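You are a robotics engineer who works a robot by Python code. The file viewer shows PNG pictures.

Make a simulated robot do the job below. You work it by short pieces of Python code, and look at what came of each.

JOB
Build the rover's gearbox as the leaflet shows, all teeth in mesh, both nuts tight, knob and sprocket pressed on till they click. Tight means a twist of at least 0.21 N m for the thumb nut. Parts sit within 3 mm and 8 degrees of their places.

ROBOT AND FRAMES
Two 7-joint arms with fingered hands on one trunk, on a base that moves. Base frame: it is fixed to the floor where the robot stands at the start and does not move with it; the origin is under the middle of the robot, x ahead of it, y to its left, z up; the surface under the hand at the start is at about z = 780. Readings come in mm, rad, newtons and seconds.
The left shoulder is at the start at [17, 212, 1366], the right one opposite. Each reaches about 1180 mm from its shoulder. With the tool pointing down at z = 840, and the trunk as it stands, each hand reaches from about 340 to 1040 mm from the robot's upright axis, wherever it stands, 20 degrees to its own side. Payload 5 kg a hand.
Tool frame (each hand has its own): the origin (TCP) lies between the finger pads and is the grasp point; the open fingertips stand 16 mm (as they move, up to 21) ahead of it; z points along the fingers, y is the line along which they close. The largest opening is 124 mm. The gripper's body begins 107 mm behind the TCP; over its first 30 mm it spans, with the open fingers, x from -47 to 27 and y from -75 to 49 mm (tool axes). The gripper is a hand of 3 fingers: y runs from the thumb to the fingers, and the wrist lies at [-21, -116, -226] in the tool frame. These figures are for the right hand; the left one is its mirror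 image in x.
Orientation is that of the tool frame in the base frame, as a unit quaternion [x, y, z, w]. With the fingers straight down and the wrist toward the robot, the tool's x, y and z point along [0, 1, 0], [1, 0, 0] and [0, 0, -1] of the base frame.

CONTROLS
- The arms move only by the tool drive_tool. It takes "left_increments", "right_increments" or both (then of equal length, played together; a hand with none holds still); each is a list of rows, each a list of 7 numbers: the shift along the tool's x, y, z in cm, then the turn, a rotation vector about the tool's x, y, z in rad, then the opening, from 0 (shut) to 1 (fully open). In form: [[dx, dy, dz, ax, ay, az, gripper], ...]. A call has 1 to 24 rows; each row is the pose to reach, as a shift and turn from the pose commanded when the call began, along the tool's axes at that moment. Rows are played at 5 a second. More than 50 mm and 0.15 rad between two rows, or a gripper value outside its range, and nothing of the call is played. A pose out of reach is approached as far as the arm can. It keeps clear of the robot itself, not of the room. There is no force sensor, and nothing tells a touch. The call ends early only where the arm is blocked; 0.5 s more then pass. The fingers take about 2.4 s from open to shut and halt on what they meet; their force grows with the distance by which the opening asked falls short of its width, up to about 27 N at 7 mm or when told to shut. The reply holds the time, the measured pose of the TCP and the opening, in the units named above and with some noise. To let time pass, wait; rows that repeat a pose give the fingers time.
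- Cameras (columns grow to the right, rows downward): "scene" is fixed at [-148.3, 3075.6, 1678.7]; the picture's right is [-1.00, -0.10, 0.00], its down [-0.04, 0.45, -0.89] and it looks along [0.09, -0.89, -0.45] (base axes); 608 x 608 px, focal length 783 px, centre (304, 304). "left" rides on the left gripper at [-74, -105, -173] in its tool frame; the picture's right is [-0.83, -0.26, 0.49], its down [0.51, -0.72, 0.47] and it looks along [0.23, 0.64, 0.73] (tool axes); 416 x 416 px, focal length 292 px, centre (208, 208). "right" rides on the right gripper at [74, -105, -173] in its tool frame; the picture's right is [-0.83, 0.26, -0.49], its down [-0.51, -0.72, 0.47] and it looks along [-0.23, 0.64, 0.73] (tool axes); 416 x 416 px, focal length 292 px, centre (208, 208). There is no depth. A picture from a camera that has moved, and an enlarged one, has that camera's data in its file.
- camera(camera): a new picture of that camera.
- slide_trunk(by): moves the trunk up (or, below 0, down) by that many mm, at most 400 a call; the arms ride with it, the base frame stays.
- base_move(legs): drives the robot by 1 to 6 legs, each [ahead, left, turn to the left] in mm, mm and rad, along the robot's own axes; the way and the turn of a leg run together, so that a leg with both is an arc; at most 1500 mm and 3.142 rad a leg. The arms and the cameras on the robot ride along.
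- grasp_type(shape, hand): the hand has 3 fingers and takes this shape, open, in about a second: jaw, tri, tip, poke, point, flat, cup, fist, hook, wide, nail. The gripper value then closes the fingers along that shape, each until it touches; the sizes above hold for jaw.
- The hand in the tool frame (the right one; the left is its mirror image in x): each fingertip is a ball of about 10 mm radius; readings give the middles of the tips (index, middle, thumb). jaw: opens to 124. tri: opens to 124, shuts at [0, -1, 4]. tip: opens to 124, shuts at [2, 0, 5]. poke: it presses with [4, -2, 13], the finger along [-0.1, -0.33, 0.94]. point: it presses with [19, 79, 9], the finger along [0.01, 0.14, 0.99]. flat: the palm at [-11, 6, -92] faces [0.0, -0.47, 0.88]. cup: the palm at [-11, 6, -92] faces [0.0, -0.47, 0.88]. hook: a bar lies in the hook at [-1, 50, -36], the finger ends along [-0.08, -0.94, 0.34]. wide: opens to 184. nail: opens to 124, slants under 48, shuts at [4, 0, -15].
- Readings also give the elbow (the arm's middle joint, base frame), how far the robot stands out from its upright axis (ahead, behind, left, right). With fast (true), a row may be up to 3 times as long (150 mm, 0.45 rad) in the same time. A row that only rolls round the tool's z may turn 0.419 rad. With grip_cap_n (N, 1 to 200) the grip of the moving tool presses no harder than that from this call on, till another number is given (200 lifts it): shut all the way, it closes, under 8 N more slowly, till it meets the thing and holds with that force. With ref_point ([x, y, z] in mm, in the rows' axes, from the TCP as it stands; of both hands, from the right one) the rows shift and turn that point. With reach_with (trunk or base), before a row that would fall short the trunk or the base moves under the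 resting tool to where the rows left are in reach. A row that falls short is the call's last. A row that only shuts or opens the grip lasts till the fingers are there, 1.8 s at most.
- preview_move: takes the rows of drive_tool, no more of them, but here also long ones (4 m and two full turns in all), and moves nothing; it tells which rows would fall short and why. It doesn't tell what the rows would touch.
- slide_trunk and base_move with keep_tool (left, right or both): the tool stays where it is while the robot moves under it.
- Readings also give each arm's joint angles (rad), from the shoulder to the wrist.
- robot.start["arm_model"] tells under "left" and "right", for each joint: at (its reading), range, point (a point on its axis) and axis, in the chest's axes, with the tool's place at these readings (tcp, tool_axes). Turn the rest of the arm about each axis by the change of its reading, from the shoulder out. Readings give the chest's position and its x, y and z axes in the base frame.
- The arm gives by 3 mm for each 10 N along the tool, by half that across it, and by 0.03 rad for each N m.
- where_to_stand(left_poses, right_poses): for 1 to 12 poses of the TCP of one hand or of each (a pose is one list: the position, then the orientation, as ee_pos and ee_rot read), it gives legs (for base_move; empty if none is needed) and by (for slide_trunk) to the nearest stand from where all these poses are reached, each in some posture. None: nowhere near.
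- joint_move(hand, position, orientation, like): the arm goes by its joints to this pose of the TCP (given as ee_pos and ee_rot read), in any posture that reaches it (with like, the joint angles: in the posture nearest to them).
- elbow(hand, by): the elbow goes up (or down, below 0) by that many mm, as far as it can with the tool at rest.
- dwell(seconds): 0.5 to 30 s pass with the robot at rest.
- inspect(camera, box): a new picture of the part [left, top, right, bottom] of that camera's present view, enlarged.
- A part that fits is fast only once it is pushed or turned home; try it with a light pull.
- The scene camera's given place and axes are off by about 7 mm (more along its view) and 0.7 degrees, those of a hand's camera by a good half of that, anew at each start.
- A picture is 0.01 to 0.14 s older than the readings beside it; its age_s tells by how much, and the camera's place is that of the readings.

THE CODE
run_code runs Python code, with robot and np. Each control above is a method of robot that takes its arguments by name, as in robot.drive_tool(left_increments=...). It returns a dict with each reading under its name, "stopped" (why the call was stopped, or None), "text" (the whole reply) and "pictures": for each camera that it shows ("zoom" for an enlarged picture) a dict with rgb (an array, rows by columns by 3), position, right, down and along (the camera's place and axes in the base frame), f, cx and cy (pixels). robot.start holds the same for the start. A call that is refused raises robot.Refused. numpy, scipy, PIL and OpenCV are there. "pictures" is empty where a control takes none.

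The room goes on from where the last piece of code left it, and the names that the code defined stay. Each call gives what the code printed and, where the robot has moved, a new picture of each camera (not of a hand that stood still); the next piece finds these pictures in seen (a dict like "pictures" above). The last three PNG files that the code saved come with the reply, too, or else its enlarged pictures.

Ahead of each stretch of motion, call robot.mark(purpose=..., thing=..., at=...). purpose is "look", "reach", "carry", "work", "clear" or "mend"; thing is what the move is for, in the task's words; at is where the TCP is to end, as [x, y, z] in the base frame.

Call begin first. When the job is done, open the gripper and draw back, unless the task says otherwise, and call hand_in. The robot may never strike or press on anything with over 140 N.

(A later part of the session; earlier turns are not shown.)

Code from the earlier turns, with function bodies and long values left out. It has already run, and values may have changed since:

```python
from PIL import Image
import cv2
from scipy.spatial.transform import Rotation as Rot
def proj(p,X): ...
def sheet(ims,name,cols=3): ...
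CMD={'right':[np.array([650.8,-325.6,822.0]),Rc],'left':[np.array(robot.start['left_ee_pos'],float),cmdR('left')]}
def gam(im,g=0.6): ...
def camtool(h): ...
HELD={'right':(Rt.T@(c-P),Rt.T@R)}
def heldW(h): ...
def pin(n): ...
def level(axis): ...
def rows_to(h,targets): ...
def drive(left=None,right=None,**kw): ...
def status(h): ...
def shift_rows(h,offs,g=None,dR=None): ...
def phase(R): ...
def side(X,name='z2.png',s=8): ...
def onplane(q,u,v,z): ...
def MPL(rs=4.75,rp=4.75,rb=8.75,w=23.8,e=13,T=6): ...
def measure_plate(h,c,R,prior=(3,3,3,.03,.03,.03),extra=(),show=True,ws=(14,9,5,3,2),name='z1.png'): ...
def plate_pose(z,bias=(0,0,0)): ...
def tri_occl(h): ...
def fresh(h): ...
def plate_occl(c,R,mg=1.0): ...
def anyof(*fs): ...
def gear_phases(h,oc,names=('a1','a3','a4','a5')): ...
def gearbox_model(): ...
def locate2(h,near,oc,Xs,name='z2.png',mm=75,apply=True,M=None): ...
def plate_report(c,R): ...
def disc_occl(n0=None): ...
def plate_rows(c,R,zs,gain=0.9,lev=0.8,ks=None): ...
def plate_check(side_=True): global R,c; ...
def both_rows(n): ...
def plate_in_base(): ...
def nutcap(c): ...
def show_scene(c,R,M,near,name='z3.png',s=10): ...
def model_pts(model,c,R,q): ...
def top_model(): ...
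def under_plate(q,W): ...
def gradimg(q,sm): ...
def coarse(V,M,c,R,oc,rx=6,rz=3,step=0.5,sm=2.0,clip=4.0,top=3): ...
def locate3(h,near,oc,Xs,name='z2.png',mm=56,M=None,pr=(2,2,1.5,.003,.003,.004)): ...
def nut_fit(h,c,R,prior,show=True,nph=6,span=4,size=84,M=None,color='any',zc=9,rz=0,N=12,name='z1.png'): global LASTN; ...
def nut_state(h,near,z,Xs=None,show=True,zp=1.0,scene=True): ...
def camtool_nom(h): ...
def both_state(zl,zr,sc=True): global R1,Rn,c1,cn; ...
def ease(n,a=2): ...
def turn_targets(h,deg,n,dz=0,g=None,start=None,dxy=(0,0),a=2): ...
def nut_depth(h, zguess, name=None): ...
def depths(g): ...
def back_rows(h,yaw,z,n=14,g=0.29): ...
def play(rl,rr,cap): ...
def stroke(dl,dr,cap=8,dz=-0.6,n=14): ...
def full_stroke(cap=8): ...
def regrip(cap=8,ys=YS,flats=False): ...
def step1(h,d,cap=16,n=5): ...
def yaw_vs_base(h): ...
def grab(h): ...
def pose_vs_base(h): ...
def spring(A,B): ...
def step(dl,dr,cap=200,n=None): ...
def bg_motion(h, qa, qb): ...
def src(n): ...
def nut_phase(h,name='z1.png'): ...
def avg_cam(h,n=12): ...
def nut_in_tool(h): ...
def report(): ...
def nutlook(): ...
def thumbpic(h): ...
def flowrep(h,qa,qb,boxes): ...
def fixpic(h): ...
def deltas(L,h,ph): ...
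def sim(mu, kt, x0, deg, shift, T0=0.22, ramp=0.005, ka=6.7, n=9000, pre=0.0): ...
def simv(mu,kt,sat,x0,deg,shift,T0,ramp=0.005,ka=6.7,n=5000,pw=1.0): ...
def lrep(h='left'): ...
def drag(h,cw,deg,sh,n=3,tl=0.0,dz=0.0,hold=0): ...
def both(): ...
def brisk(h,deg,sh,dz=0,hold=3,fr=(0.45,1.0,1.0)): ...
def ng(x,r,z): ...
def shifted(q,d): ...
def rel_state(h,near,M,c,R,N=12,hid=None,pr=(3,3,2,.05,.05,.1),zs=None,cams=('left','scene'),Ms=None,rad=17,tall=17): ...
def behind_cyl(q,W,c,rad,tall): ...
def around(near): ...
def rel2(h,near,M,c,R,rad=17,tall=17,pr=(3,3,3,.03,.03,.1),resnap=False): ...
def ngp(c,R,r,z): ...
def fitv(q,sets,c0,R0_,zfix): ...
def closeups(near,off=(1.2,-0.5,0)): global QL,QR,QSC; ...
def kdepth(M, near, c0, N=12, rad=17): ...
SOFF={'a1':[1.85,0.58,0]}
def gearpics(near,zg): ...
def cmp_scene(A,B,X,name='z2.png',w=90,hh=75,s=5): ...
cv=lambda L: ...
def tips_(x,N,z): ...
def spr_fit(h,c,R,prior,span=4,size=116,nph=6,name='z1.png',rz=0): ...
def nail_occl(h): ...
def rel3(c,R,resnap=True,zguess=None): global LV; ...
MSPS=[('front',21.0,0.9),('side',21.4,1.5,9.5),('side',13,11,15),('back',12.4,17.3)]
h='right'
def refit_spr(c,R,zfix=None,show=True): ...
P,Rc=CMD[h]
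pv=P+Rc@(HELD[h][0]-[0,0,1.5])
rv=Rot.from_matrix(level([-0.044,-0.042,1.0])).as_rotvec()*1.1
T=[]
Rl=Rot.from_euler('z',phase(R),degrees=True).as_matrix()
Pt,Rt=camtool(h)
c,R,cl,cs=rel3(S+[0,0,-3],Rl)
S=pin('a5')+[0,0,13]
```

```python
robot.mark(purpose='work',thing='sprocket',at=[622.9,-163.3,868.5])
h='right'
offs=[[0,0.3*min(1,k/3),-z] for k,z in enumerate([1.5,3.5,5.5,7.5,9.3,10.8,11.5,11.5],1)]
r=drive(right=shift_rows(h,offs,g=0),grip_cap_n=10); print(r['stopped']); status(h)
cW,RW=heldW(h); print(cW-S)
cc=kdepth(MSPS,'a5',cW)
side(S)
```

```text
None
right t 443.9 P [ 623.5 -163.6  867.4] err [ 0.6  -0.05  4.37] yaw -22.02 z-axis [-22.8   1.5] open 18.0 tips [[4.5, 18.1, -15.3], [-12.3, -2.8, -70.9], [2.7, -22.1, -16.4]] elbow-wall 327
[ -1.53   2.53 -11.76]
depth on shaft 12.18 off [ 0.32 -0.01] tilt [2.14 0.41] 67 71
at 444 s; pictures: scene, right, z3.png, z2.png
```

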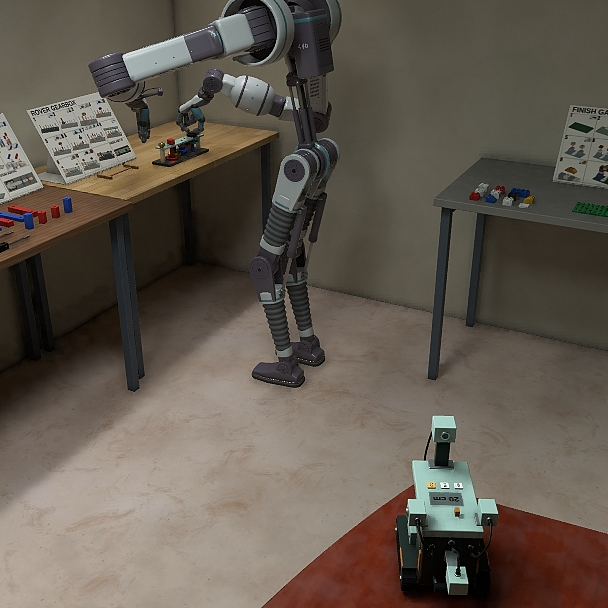

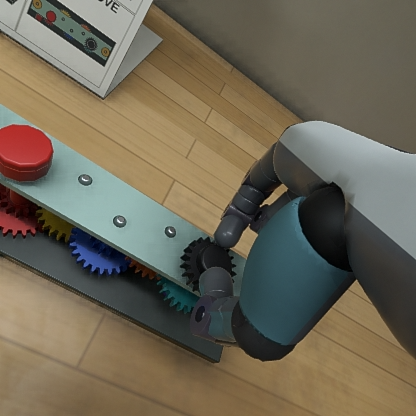

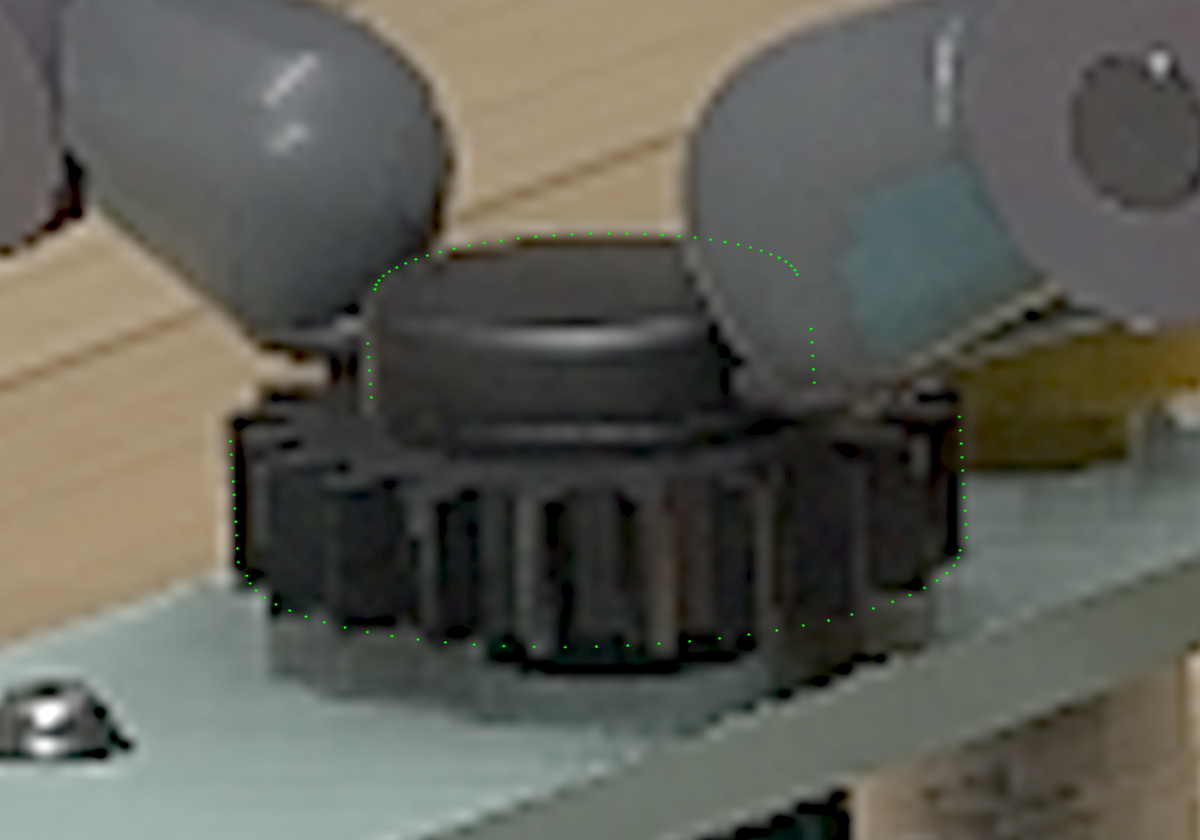

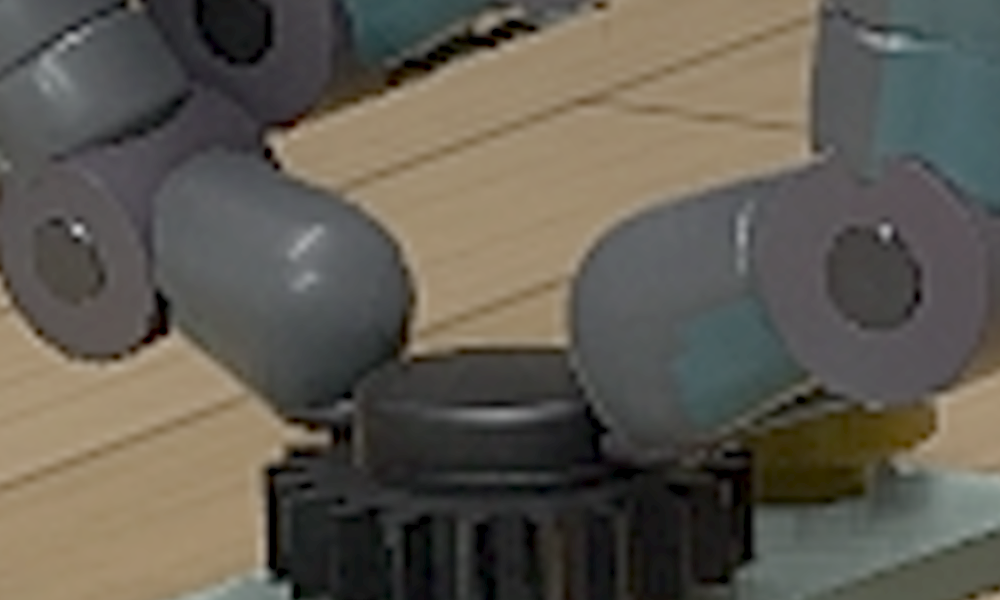

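```python
robot.mark(purpose='work',thing='sprocket',at=[623.2,-163.5,866.5])
offs=[[0,0,-z] for z in [1.5,3.2,4.8,5.6,5.6]]
r=drive(right=shift_rows(h,offs,g=0),grip_cap_n=16); print(r['stopped']); status(h)
cW,RW=heldW(h); print(cW-S)
cc=kdepth(MSPS,'a5',cW)
```

```text
None
right t 445.0 P [ 624.5 -164.4  867.5] err [ 1.6  -0.85 10.07] yaw -22.02 z-axis [-17.2   0.5] open 18.8 tips [[4.5, 18.1, -15.3], [-12.3, -2.8, -70.9], [2.7, -22.1, -16.4]] elbow-wall 329
[ -0.49   1.72 -11.68]
depth on shaft 12.37 off [ 0.35 -0.01] tilt [2.87 0.6 ] 66 73
at 445 s; pictures: scene, z3.png
```

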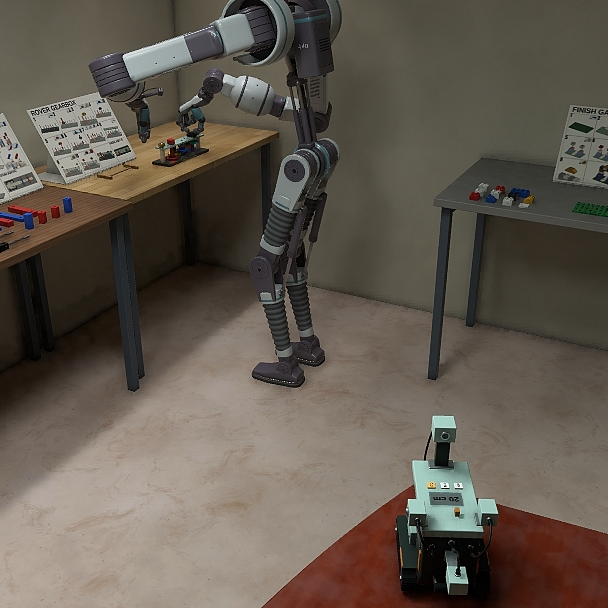

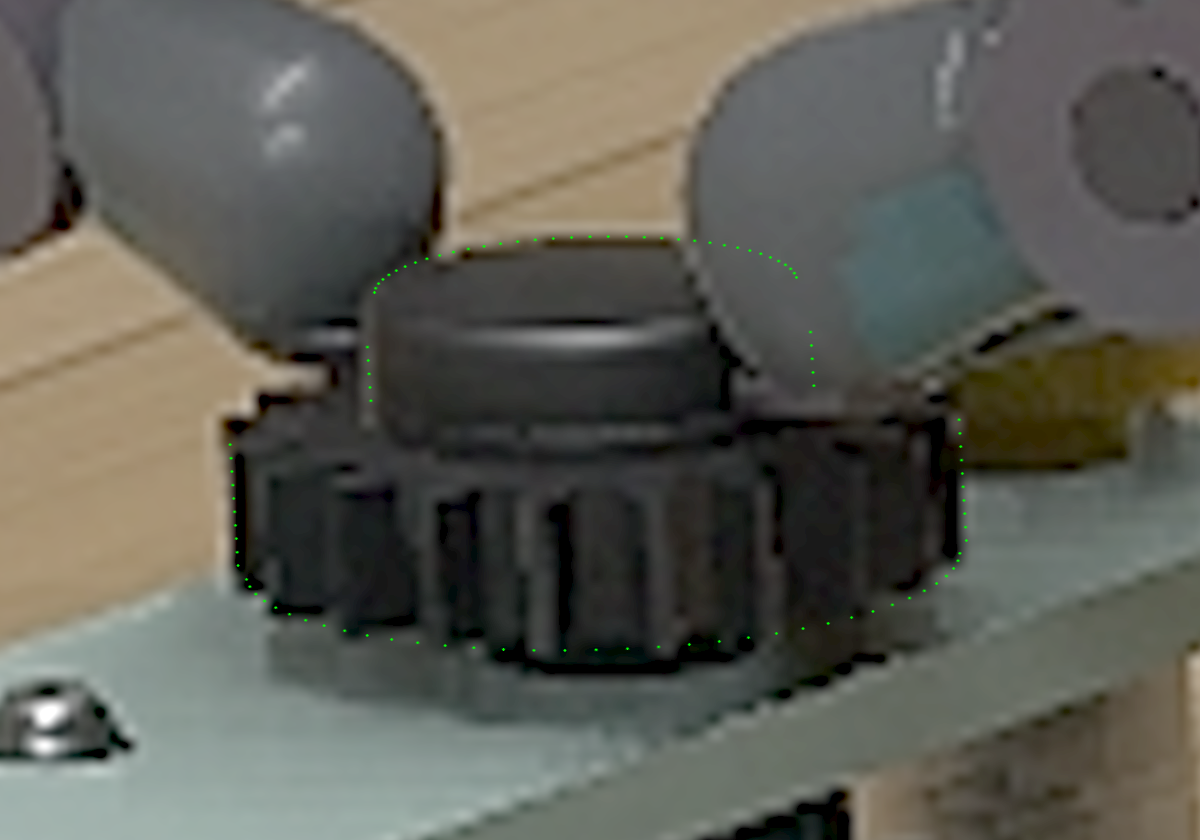

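```python
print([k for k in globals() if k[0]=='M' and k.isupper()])
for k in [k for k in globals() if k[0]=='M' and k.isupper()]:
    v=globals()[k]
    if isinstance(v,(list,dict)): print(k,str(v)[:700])
GP0=gearpics('a5',800)
cmp_scene(GP0['scene'],GP0['scene'],pin('a5')-[0,0,25])
Image.fromarray(gam(GP0['left']['rgb'])).save('z1.png')
```

```text
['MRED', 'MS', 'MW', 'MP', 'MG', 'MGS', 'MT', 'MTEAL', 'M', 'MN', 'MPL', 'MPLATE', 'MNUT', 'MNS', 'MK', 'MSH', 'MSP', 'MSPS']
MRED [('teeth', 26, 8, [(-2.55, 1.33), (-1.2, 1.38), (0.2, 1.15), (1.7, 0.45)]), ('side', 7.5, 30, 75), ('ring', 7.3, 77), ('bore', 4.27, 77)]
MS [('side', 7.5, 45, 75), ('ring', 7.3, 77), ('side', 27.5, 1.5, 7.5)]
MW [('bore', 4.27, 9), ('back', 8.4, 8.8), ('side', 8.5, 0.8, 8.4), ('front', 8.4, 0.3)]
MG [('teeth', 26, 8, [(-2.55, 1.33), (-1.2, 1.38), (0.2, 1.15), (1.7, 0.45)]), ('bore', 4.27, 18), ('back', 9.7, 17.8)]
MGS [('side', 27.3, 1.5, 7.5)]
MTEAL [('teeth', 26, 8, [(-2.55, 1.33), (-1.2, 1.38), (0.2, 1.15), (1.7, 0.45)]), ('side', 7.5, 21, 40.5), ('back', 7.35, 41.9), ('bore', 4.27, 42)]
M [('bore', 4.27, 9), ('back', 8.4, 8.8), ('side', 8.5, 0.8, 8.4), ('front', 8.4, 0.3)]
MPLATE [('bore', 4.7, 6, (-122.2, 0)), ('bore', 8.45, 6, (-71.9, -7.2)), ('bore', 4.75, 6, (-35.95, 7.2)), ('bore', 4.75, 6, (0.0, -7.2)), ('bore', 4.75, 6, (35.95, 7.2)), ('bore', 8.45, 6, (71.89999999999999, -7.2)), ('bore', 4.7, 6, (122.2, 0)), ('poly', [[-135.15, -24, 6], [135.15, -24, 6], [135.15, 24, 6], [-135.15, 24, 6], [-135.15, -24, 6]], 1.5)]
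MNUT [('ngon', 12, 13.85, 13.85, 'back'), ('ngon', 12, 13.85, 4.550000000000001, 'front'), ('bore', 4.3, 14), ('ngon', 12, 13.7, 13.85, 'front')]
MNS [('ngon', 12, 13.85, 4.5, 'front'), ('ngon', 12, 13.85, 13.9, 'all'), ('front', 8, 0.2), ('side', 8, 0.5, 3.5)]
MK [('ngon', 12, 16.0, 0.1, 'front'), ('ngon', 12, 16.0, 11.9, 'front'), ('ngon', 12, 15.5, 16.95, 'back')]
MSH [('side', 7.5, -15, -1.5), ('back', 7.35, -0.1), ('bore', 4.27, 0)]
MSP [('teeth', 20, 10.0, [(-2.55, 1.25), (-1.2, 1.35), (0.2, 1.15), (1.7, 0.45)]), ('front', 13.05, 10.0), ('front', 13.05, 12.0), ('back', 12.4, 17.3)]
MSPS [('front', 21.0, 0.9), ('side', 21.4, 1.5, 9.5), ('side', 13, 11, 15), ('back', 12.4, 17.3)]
at 445 s; pictures: z2.png, z1.png
```

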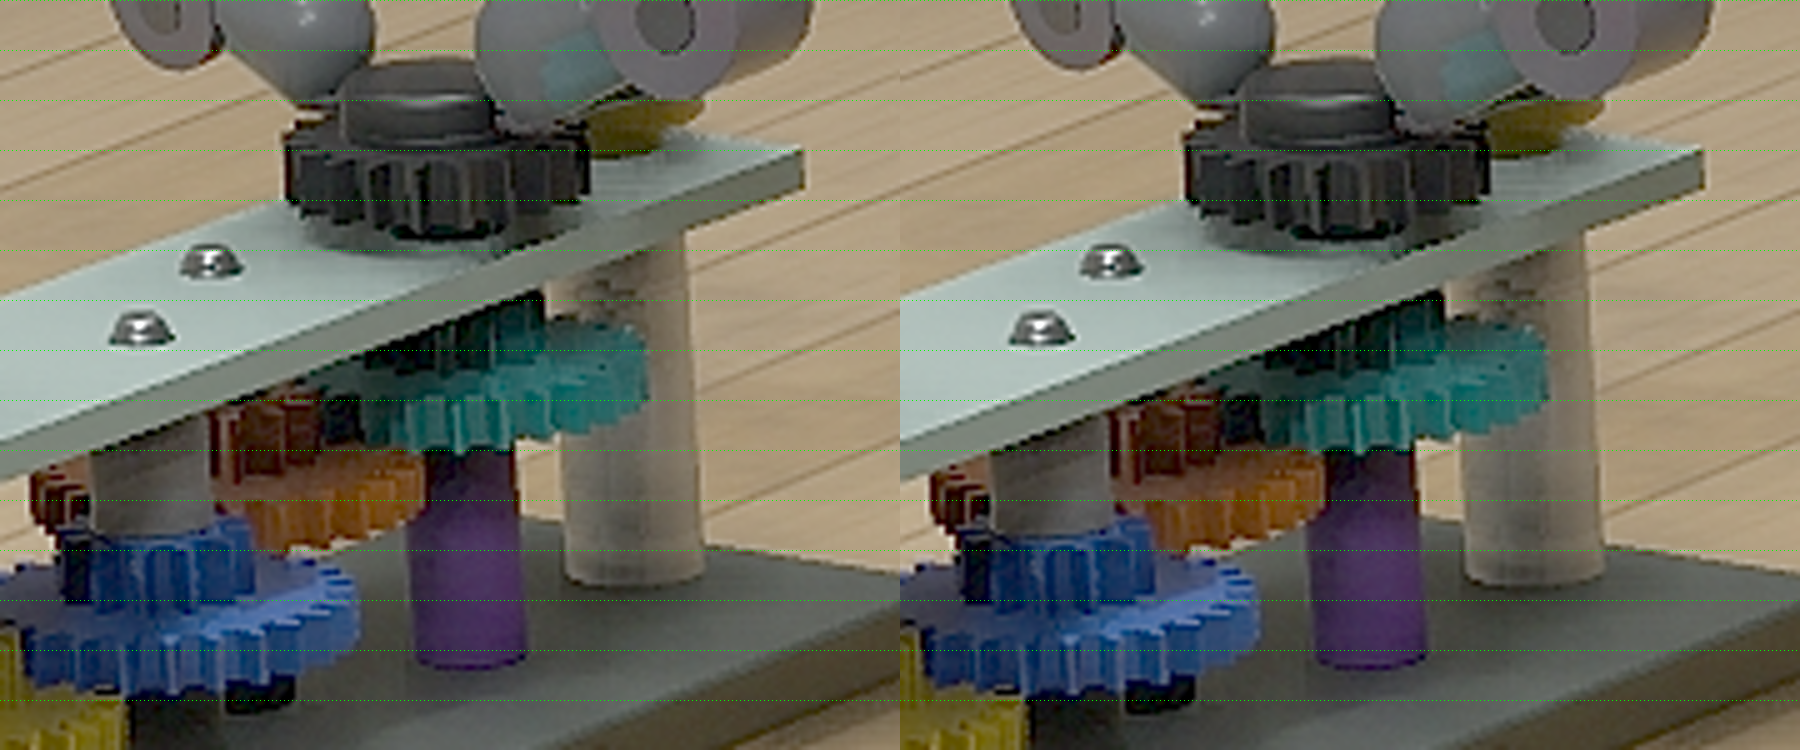

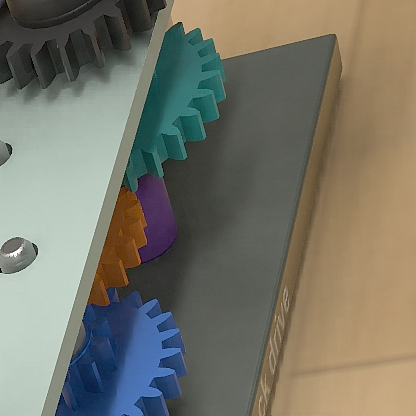

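```python
robot.mark(purpose='work',thing='sprocket',at=[623.2,-163.5,868.8])
offs=[[0,0,z] for z in [3,6.5,9.5,11.5,12.6,12.6]]
r=drive(right=shift_rows(h,offs,g=0),grip_cap_n=16); print(r['stopped']); status(h)
cW,RW=heldW(h); print(cW-S)
cc=kdepth(MSPS,'a5',cW)
GP1=gearpics('a5',800)
cmp_scene(GP0['scene'],GP1['scene'],pin('a5')-[0,0,25])
sheet([cv2.resize(gam(G['left']['rgb']),None,fx=2,fy=2,interpolation=cv2.INTER_CUBIC) for G in (GP0,GP1)],'z1.png',2)
```

```text
None
right t 446.3 P [ 623.3 -163.1  870.3] err [0.4  0.45 0.27] yaw -22.02 z-axis [-23.3  -1.2] open 15.6 tips [[4.5, 17.7, -13.8], [-12.3, -2.8, -70.9], [2.7, -20.9, -14.7]] elbow-wall 328
[-1.74  3.01 -8.88]
depth on shaft 10.76 off [ 0.35 -0.01] tilt [2.95 0.28] 64 69
at 446 s; pictures: scene, right, z3.png, z2.png, z1.png
```

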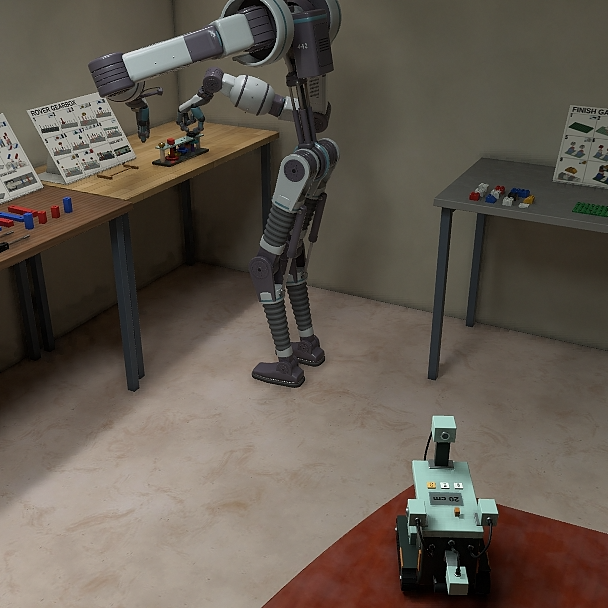

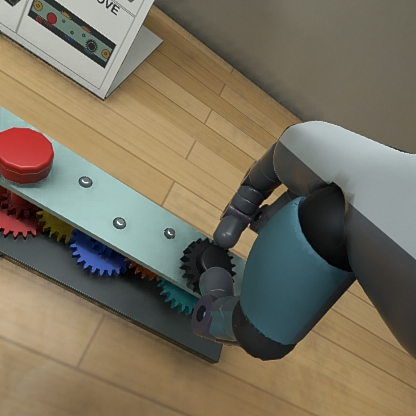

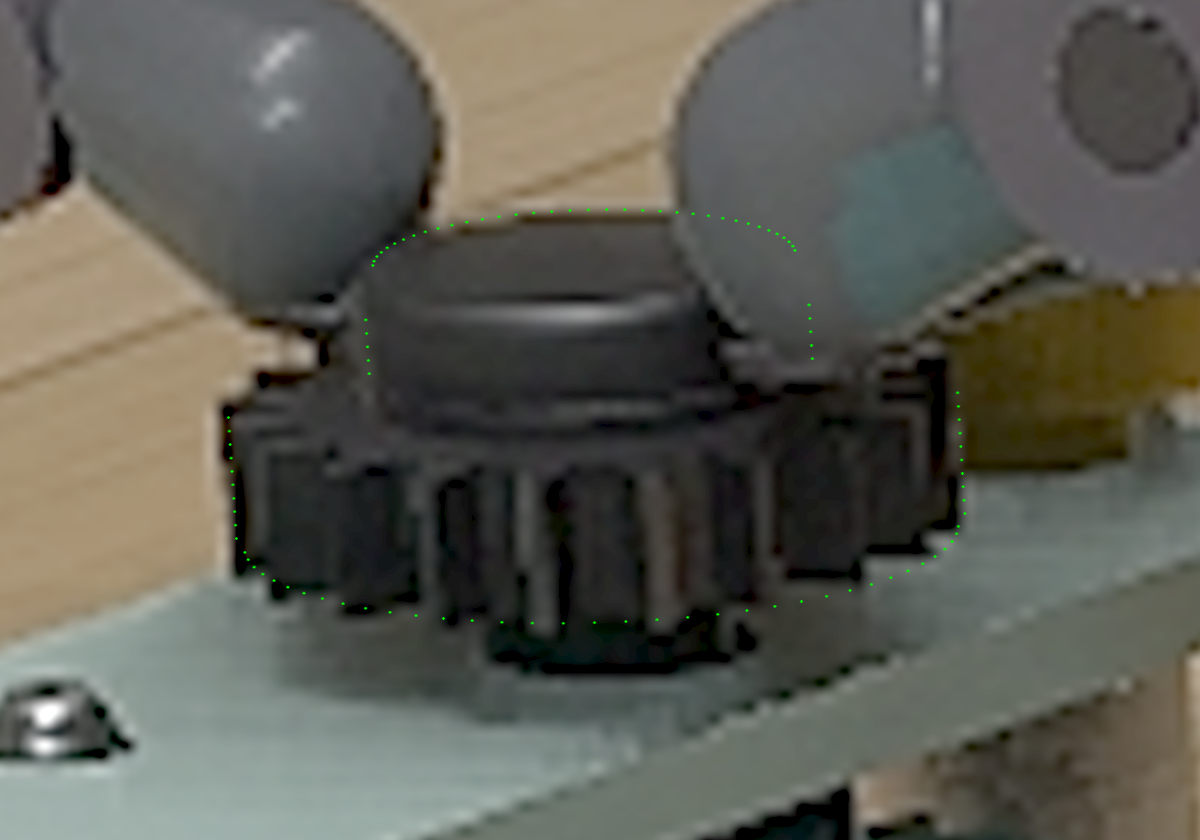

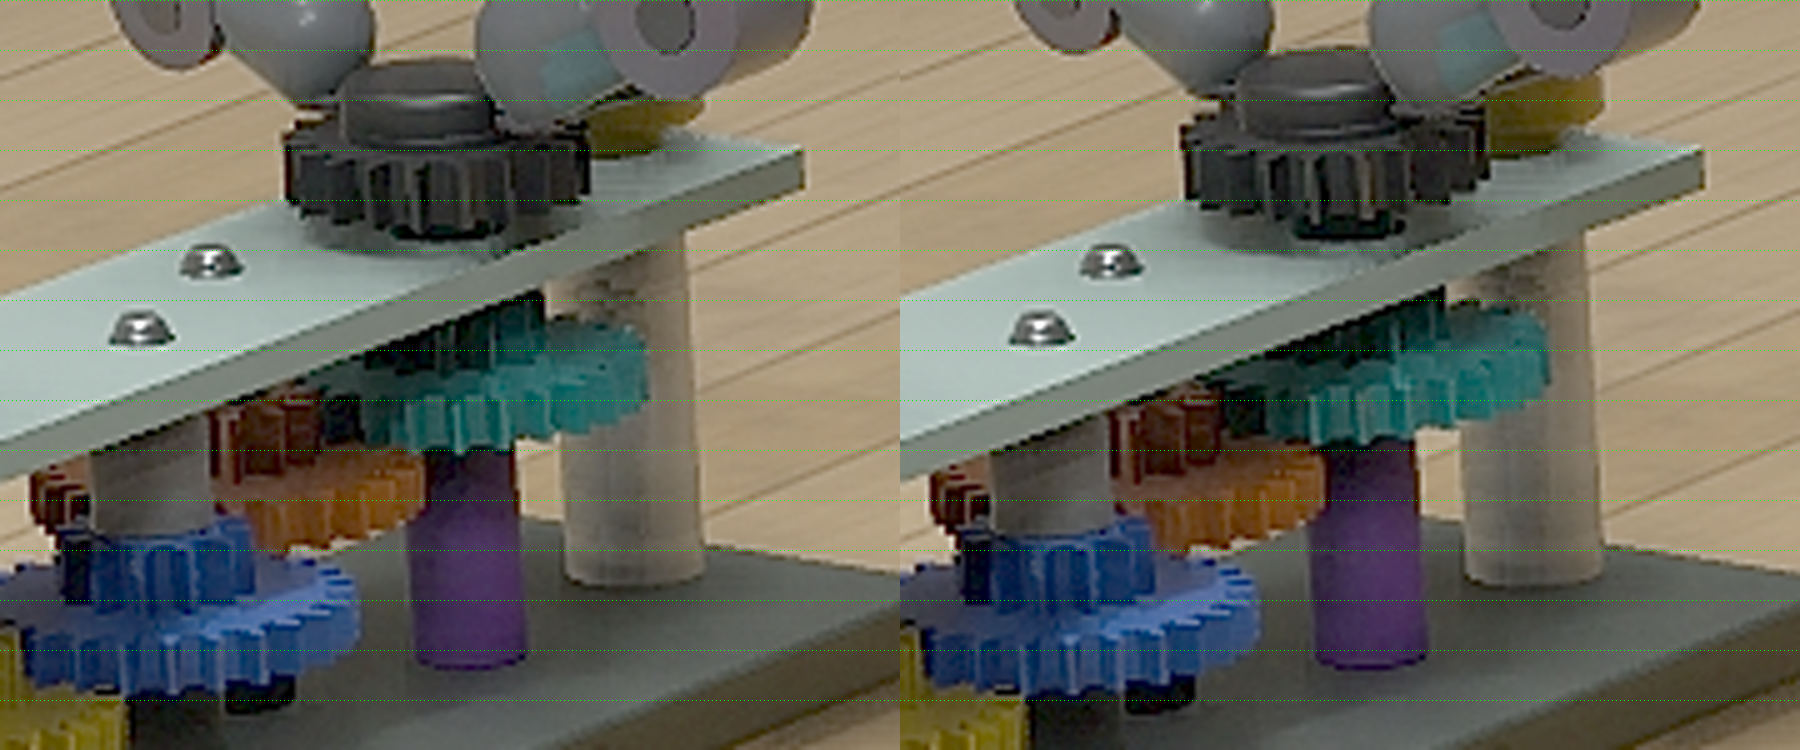

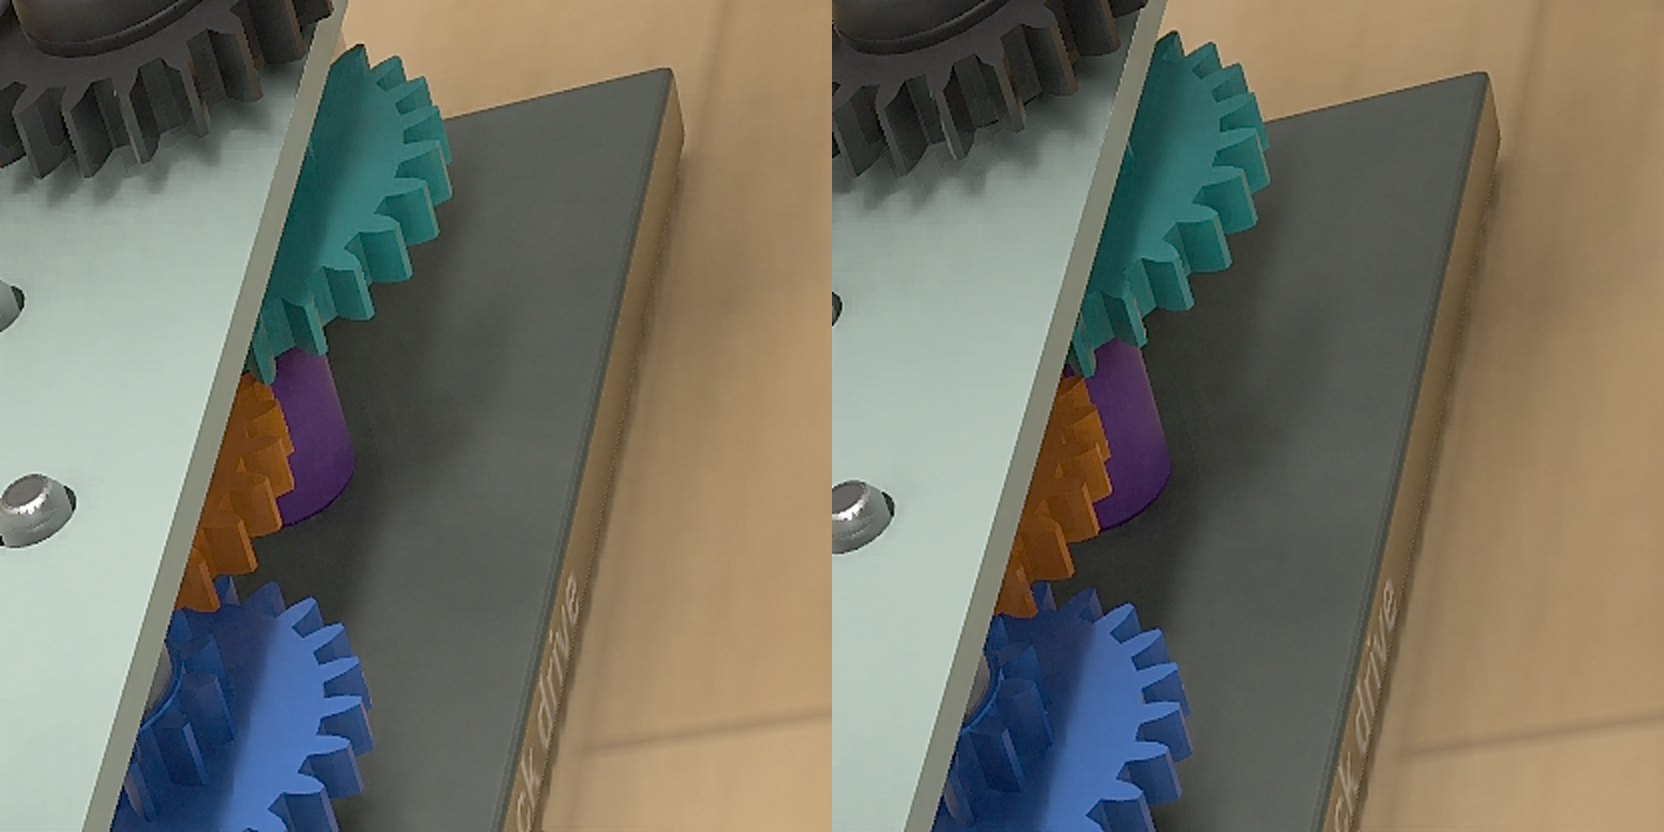

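```python
robot.mark(purpose='work',thing='sprocket',at=[623.2,-163.3,870.8])
offs=[[0,0,z] for z in [1.2,2.5,2.5]]
r=drive(right=shift_rows(h,offs,g=0),grip_cap_n=16); print(r['stopped']); status(h)
cW,RW=heldW(h); print(cW-S)
cc=kdepth(MSPS,'a5',cW)
GP2=gearpics('a5',800)
cmp_scene(GP1['scene'],GP2['scene'],pin('a5')-[0,0,25])
sheet([cv2.resize(gam(G['left']['rgb']),None,fx=2,fy=2,interpolation=cv2.INTER_CUBIC) for G in (GP1,GP2)],'z1.png',2)
```

```text
None
right t 447.3 P [ 622.7 -163.5  871.4] err [-0.2   0.05 -1.13] yaw -22.02 z-axis [-27.2   1. ] open 14.2 tips [[4.8, 16.6, -14.0], [-12.3, -2.8, -70.9], [2.7, -20.9, -14.7]] elbow-wall 324
[-2.36  2.62 -7.76]
depth on shaft 9.96 off [ 0.35 -0.01] tilt [ 2.97 -0.16] 66 72
at 447 s; pictures: scene, z3.png, z2.png, z1.png
```

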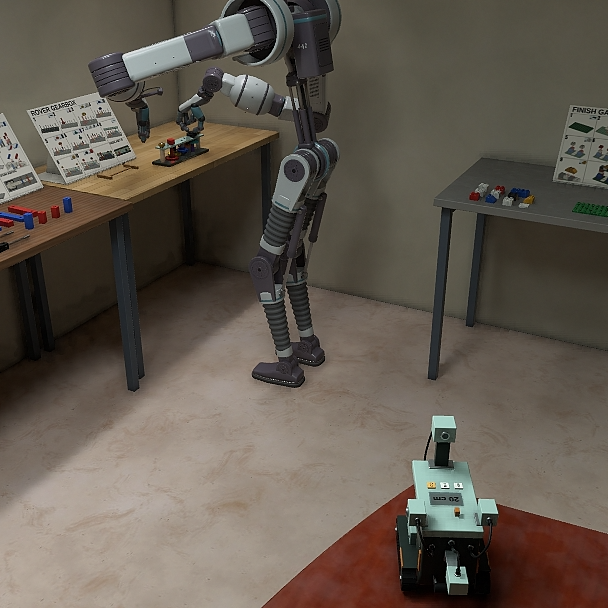

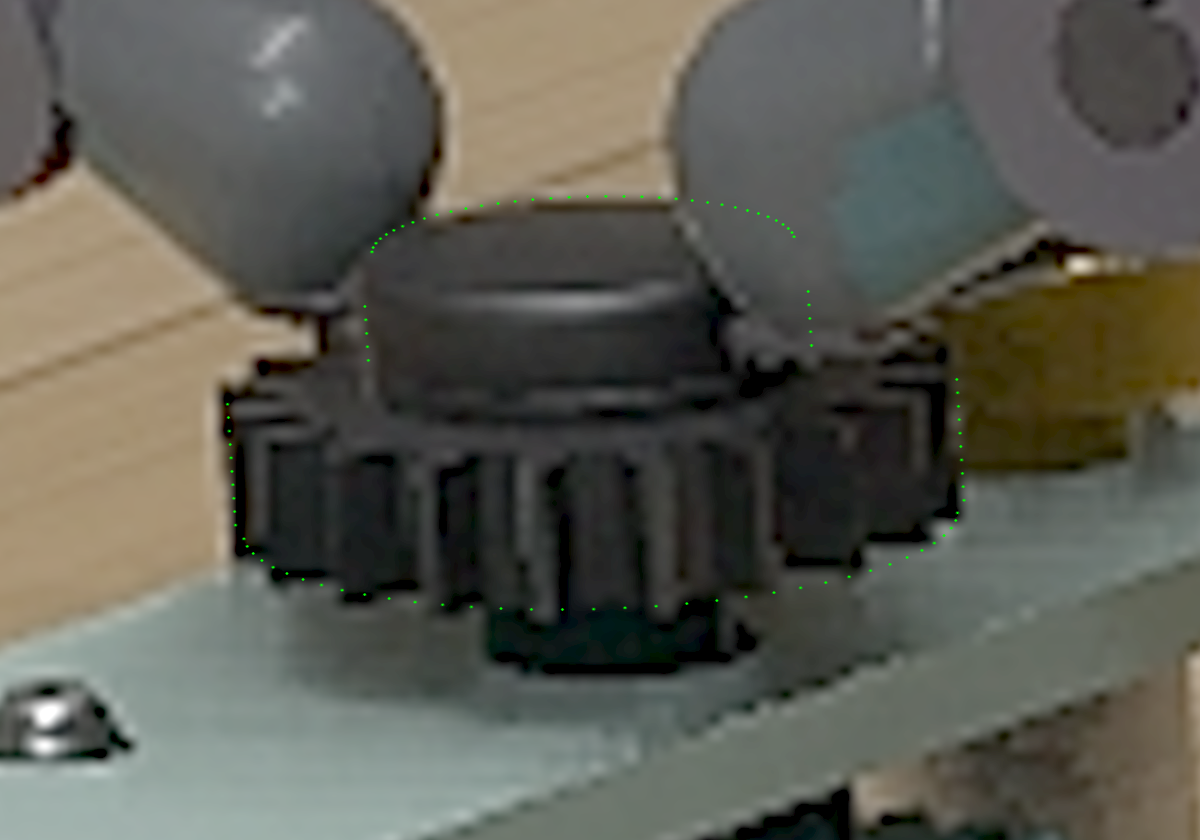

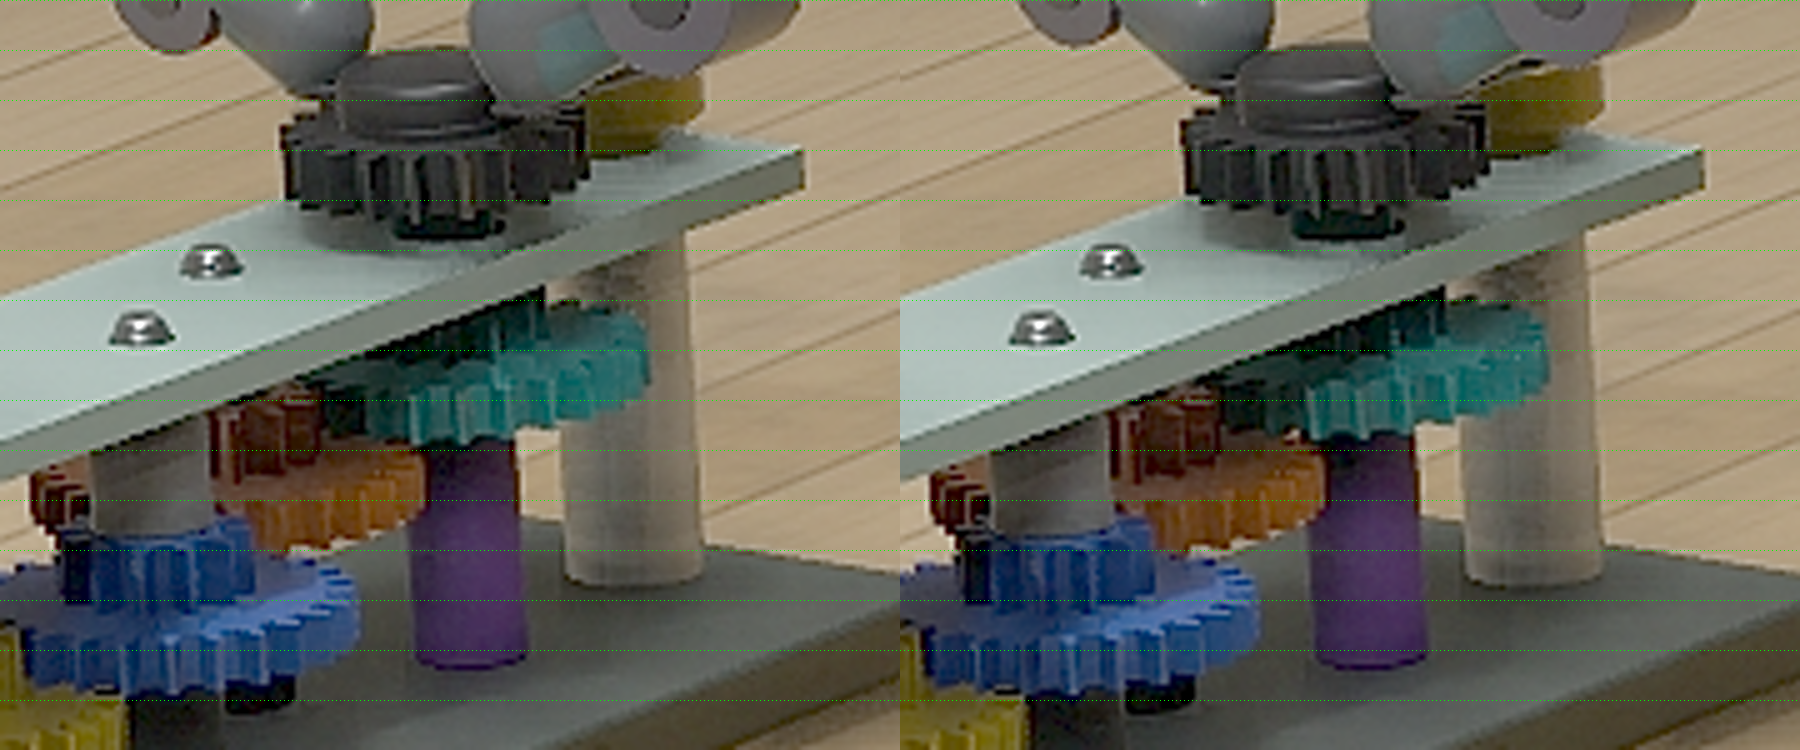

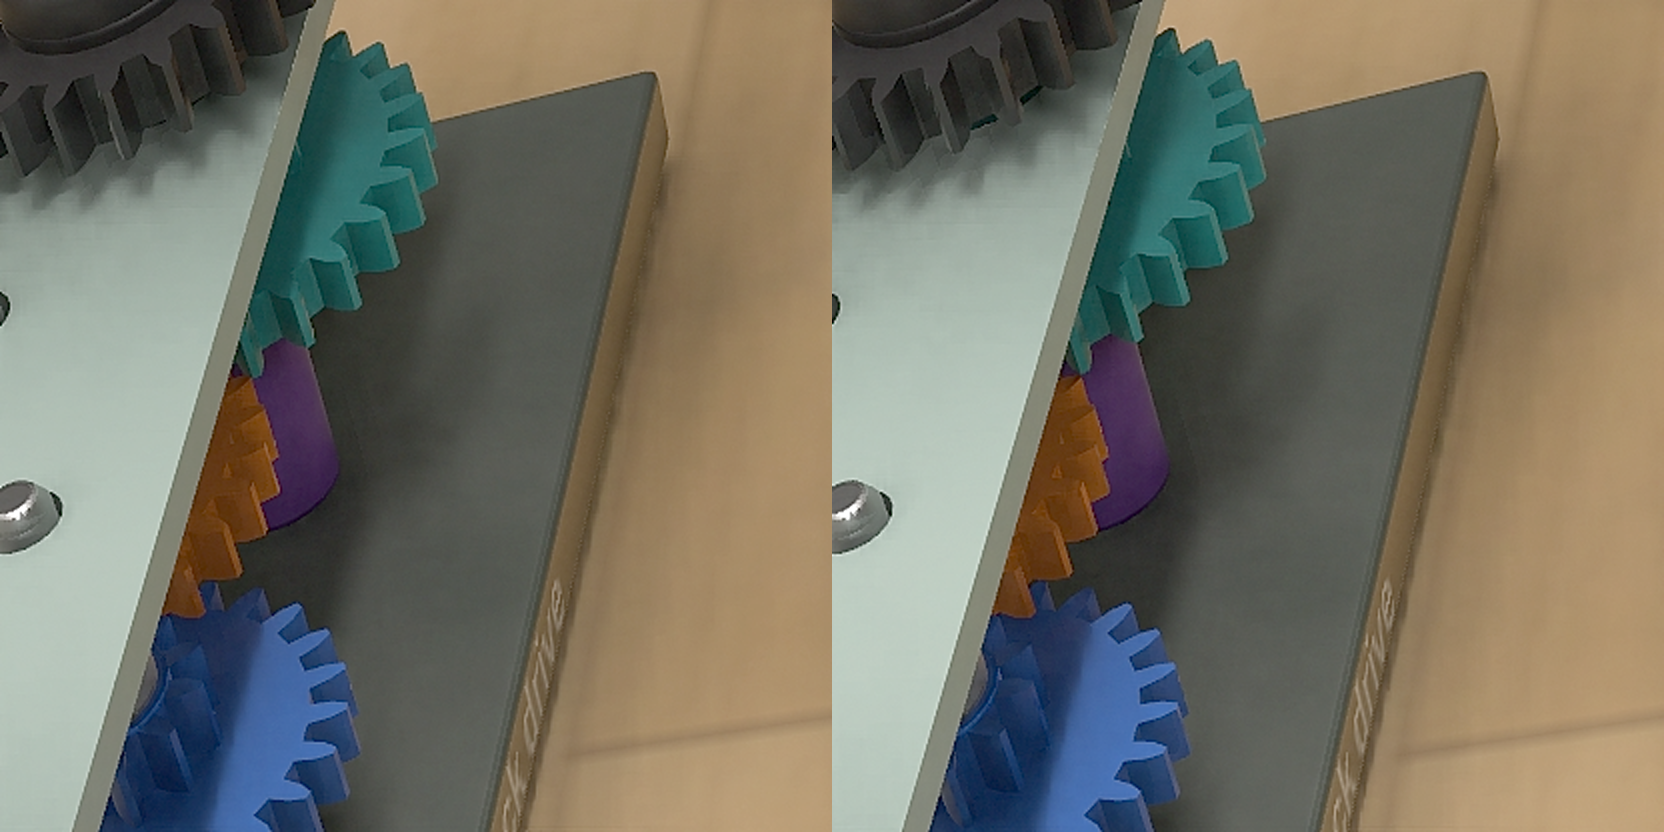

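```python
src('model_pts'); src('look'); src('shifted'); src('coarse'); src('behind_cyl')
Xg=pin('a5').copy(); Xg[2]=830
sheet([cv2.resize(gam(G['scene']['rgb'][proj(G['scene'],S)[1].astype(int)-25:proj(G['scene'],S)[1].astype(int)+75,proj(G['scene'],S)[0].astype(int)-45:proj(G['scene'],S)[0].astype(int)+45],0.5),None,fx=7,fy=7,interpolation=cv2.INTER_CUBIC) for G in (GP0,GP1,GP2)],'z1.png',3)
```

```text
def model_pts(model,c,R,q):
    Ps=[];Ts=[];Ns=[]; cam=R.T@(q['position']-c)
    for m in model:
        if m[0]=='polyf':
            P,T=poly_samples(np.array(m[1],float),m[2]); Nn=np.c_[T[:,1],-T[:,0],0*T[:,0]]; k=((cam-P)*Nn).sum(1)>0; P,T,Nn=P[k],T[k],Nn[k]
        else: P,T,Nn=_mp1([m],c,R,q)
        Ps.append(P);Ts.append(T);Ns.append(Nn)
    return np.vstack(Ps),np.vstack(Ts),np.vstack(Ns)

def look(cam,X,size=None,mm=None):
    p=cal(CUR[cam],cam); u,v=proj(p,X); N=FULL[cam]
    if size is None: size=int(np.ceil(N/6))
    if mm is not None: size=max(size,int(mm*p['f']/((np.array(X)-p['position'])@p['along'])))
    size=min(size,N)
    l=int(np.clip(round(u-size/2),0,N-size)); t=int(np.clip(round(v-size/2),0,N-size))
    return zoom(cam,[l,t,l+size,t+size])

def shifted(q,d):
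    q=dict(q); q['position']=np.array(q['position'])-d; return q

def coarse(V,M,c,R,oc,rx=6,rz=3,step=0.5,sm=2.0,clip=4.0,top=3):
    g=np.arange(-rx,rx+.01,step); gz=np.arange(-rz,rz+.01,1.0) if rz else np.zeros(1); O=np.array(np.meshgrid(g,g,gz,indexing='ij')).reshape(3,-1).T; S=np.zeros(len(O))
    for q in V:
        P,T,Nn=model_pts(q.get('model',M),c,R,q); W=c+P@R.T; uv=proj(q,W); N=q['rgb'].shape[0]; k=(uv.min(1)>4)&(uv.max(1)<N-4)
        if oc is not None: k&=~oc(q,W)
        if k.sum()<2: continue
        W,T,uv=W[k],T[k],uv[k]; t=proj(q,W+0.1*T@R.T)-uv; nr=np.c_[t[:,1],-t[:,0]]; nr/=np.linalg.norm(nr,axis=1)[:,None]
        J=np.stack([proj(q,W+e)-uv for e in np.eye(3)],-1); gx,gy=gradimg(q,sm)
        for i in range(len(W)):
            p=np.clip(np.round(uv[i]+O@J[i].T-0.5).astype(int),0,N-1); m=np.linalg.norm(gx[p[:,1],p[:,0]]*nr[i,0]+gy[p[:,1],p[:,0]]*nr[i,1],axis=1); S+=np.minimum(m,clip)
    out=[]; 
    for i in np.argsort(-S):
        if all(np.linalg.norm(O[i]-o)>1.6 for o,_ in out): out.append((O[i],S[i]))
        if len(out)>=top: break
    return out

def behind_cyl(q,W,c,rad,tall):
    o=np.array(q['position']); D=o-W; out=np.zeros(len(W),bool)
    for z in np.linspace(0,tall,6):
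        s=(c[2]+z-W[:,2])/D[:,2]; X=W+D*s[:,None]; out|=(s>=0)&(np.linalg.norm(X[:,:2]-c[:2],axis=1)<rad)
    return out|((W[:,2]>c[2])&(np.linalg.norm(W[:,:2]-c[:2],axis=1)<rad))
at 447 s; pictures: z1.png
```

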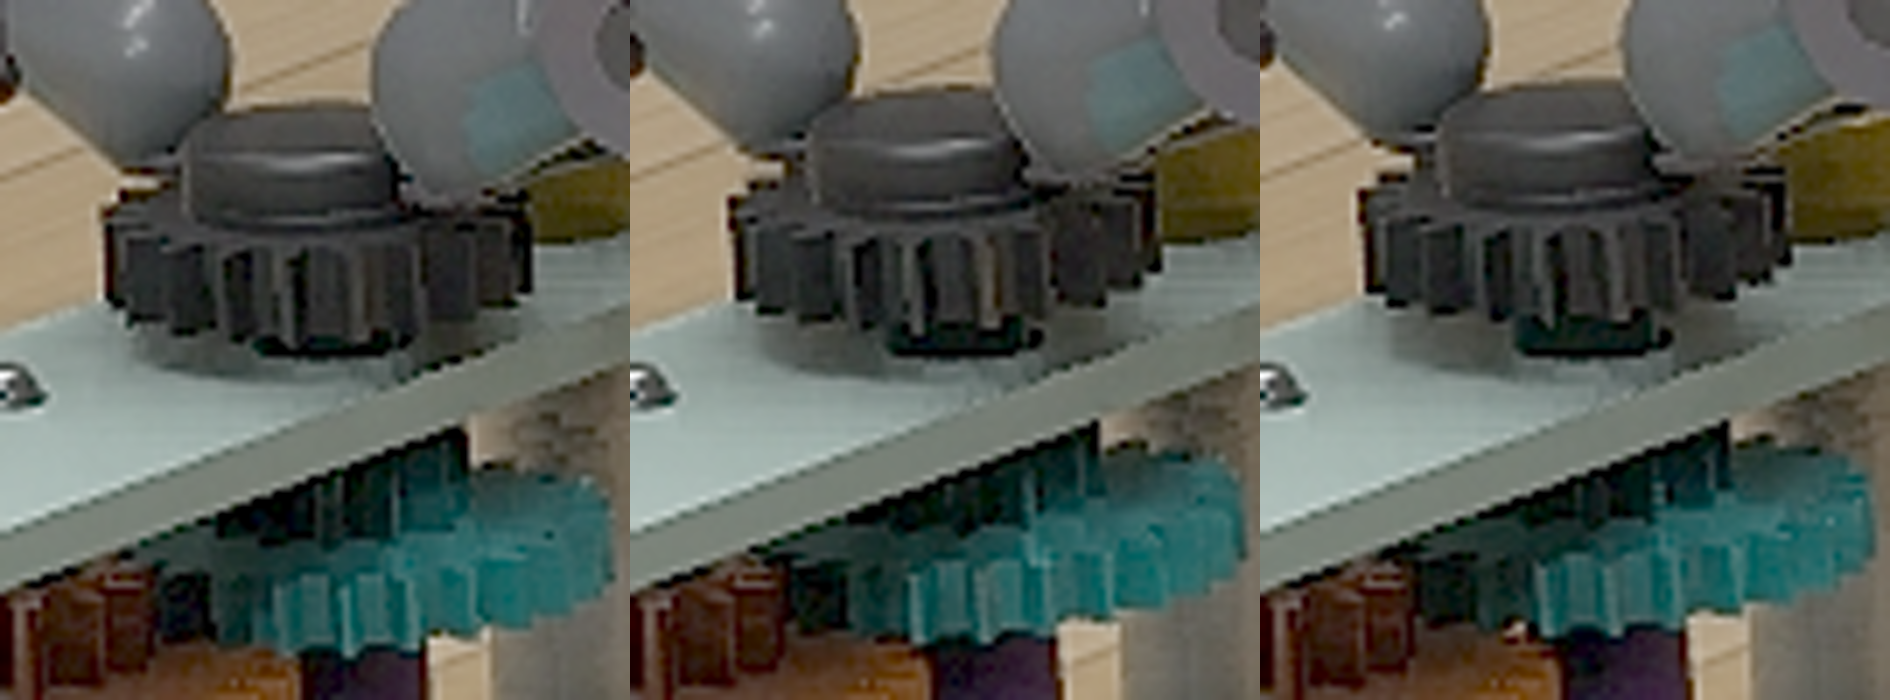

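```python
from scipy.ndimage import map_coordinates, gaussian_filter
from scipy.optimize import least_squares
def reg(A,B,poly,ctr,sm=0.8,x0=(0,-2,0)):
    a=gaussian_filter(gam(A['rgb'],0.5).astype(float),(sm,sm,0)); b=gaussian_filter(gam(B['rgb'],0.5).astype(float),(sm,sm,0))
    m=np.zeros(a.shape[:2],np.uint8); cv2.fillPoly(m,[np.round(np.array(poly)).astype(np.int32)],1); v,u=np.nonzero(m); P=np.c_[u,v]-ctr
    def f(x):
        cs,sn=np.cos(x[2]),np.sin(x[2]); Q=P@np.array([[cs,sn],[-sn,cs]])+ctr+x[:2]
        return np.concatenate([map_coordinates(b[...,k],[Q[:,1],Q[:,0]],order=3)-a[v,u,k] for k in range(3)])
    s=least_squares(f,x0,loss='cauchy',f_scale=6,x_scale=[1,1,.03]); return s.x
q=GP0['scene']; u0,v0=proj(q,S).astype(int); o=np.array([u0-45,v0-25]); ppm=np.linalg.norm(proj(q,S+[0,0,1])-proj(q,S)); print(ppm)
polyS=o+np.array([[95,210],[190,200],[200,140],[260,95],[350,95],[385,200],[480,220],[520,240],[520,290],[420,315],[250,325],[170,325],[95,300]])/7
polyT=o+np.array([[265,560],[480,520],[500,460],[600,470],[620,520],[600,600],[420,650],[270,660]])/7
cS=o+np.array([315,250])/7; cT=o+np.array([345,560])/7
for nm,G in (('GP1',GP1),('GP2',GP2)):
    a=reg(q,G['scene'],polyS,cS); b=reg(q,G['scene'],polyT,cT)
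    print(nm,'sprocket',np.round(a[:2]/ppm,2),round(a[2]*1000),'teal',np.round(b[:2]/ppm,2),round(b[2]*1000))
```

```text
1.4029041805627842
GP1 sprocket [-0.24 -1.46] -28 teal [ 0.42 -1.43] -22
GP2 sprocket [-0.21 -2.2 ] -22 teal [ 0.34 -2.15] -12
at 447 s; pictures: none, as the robot has not moved
```

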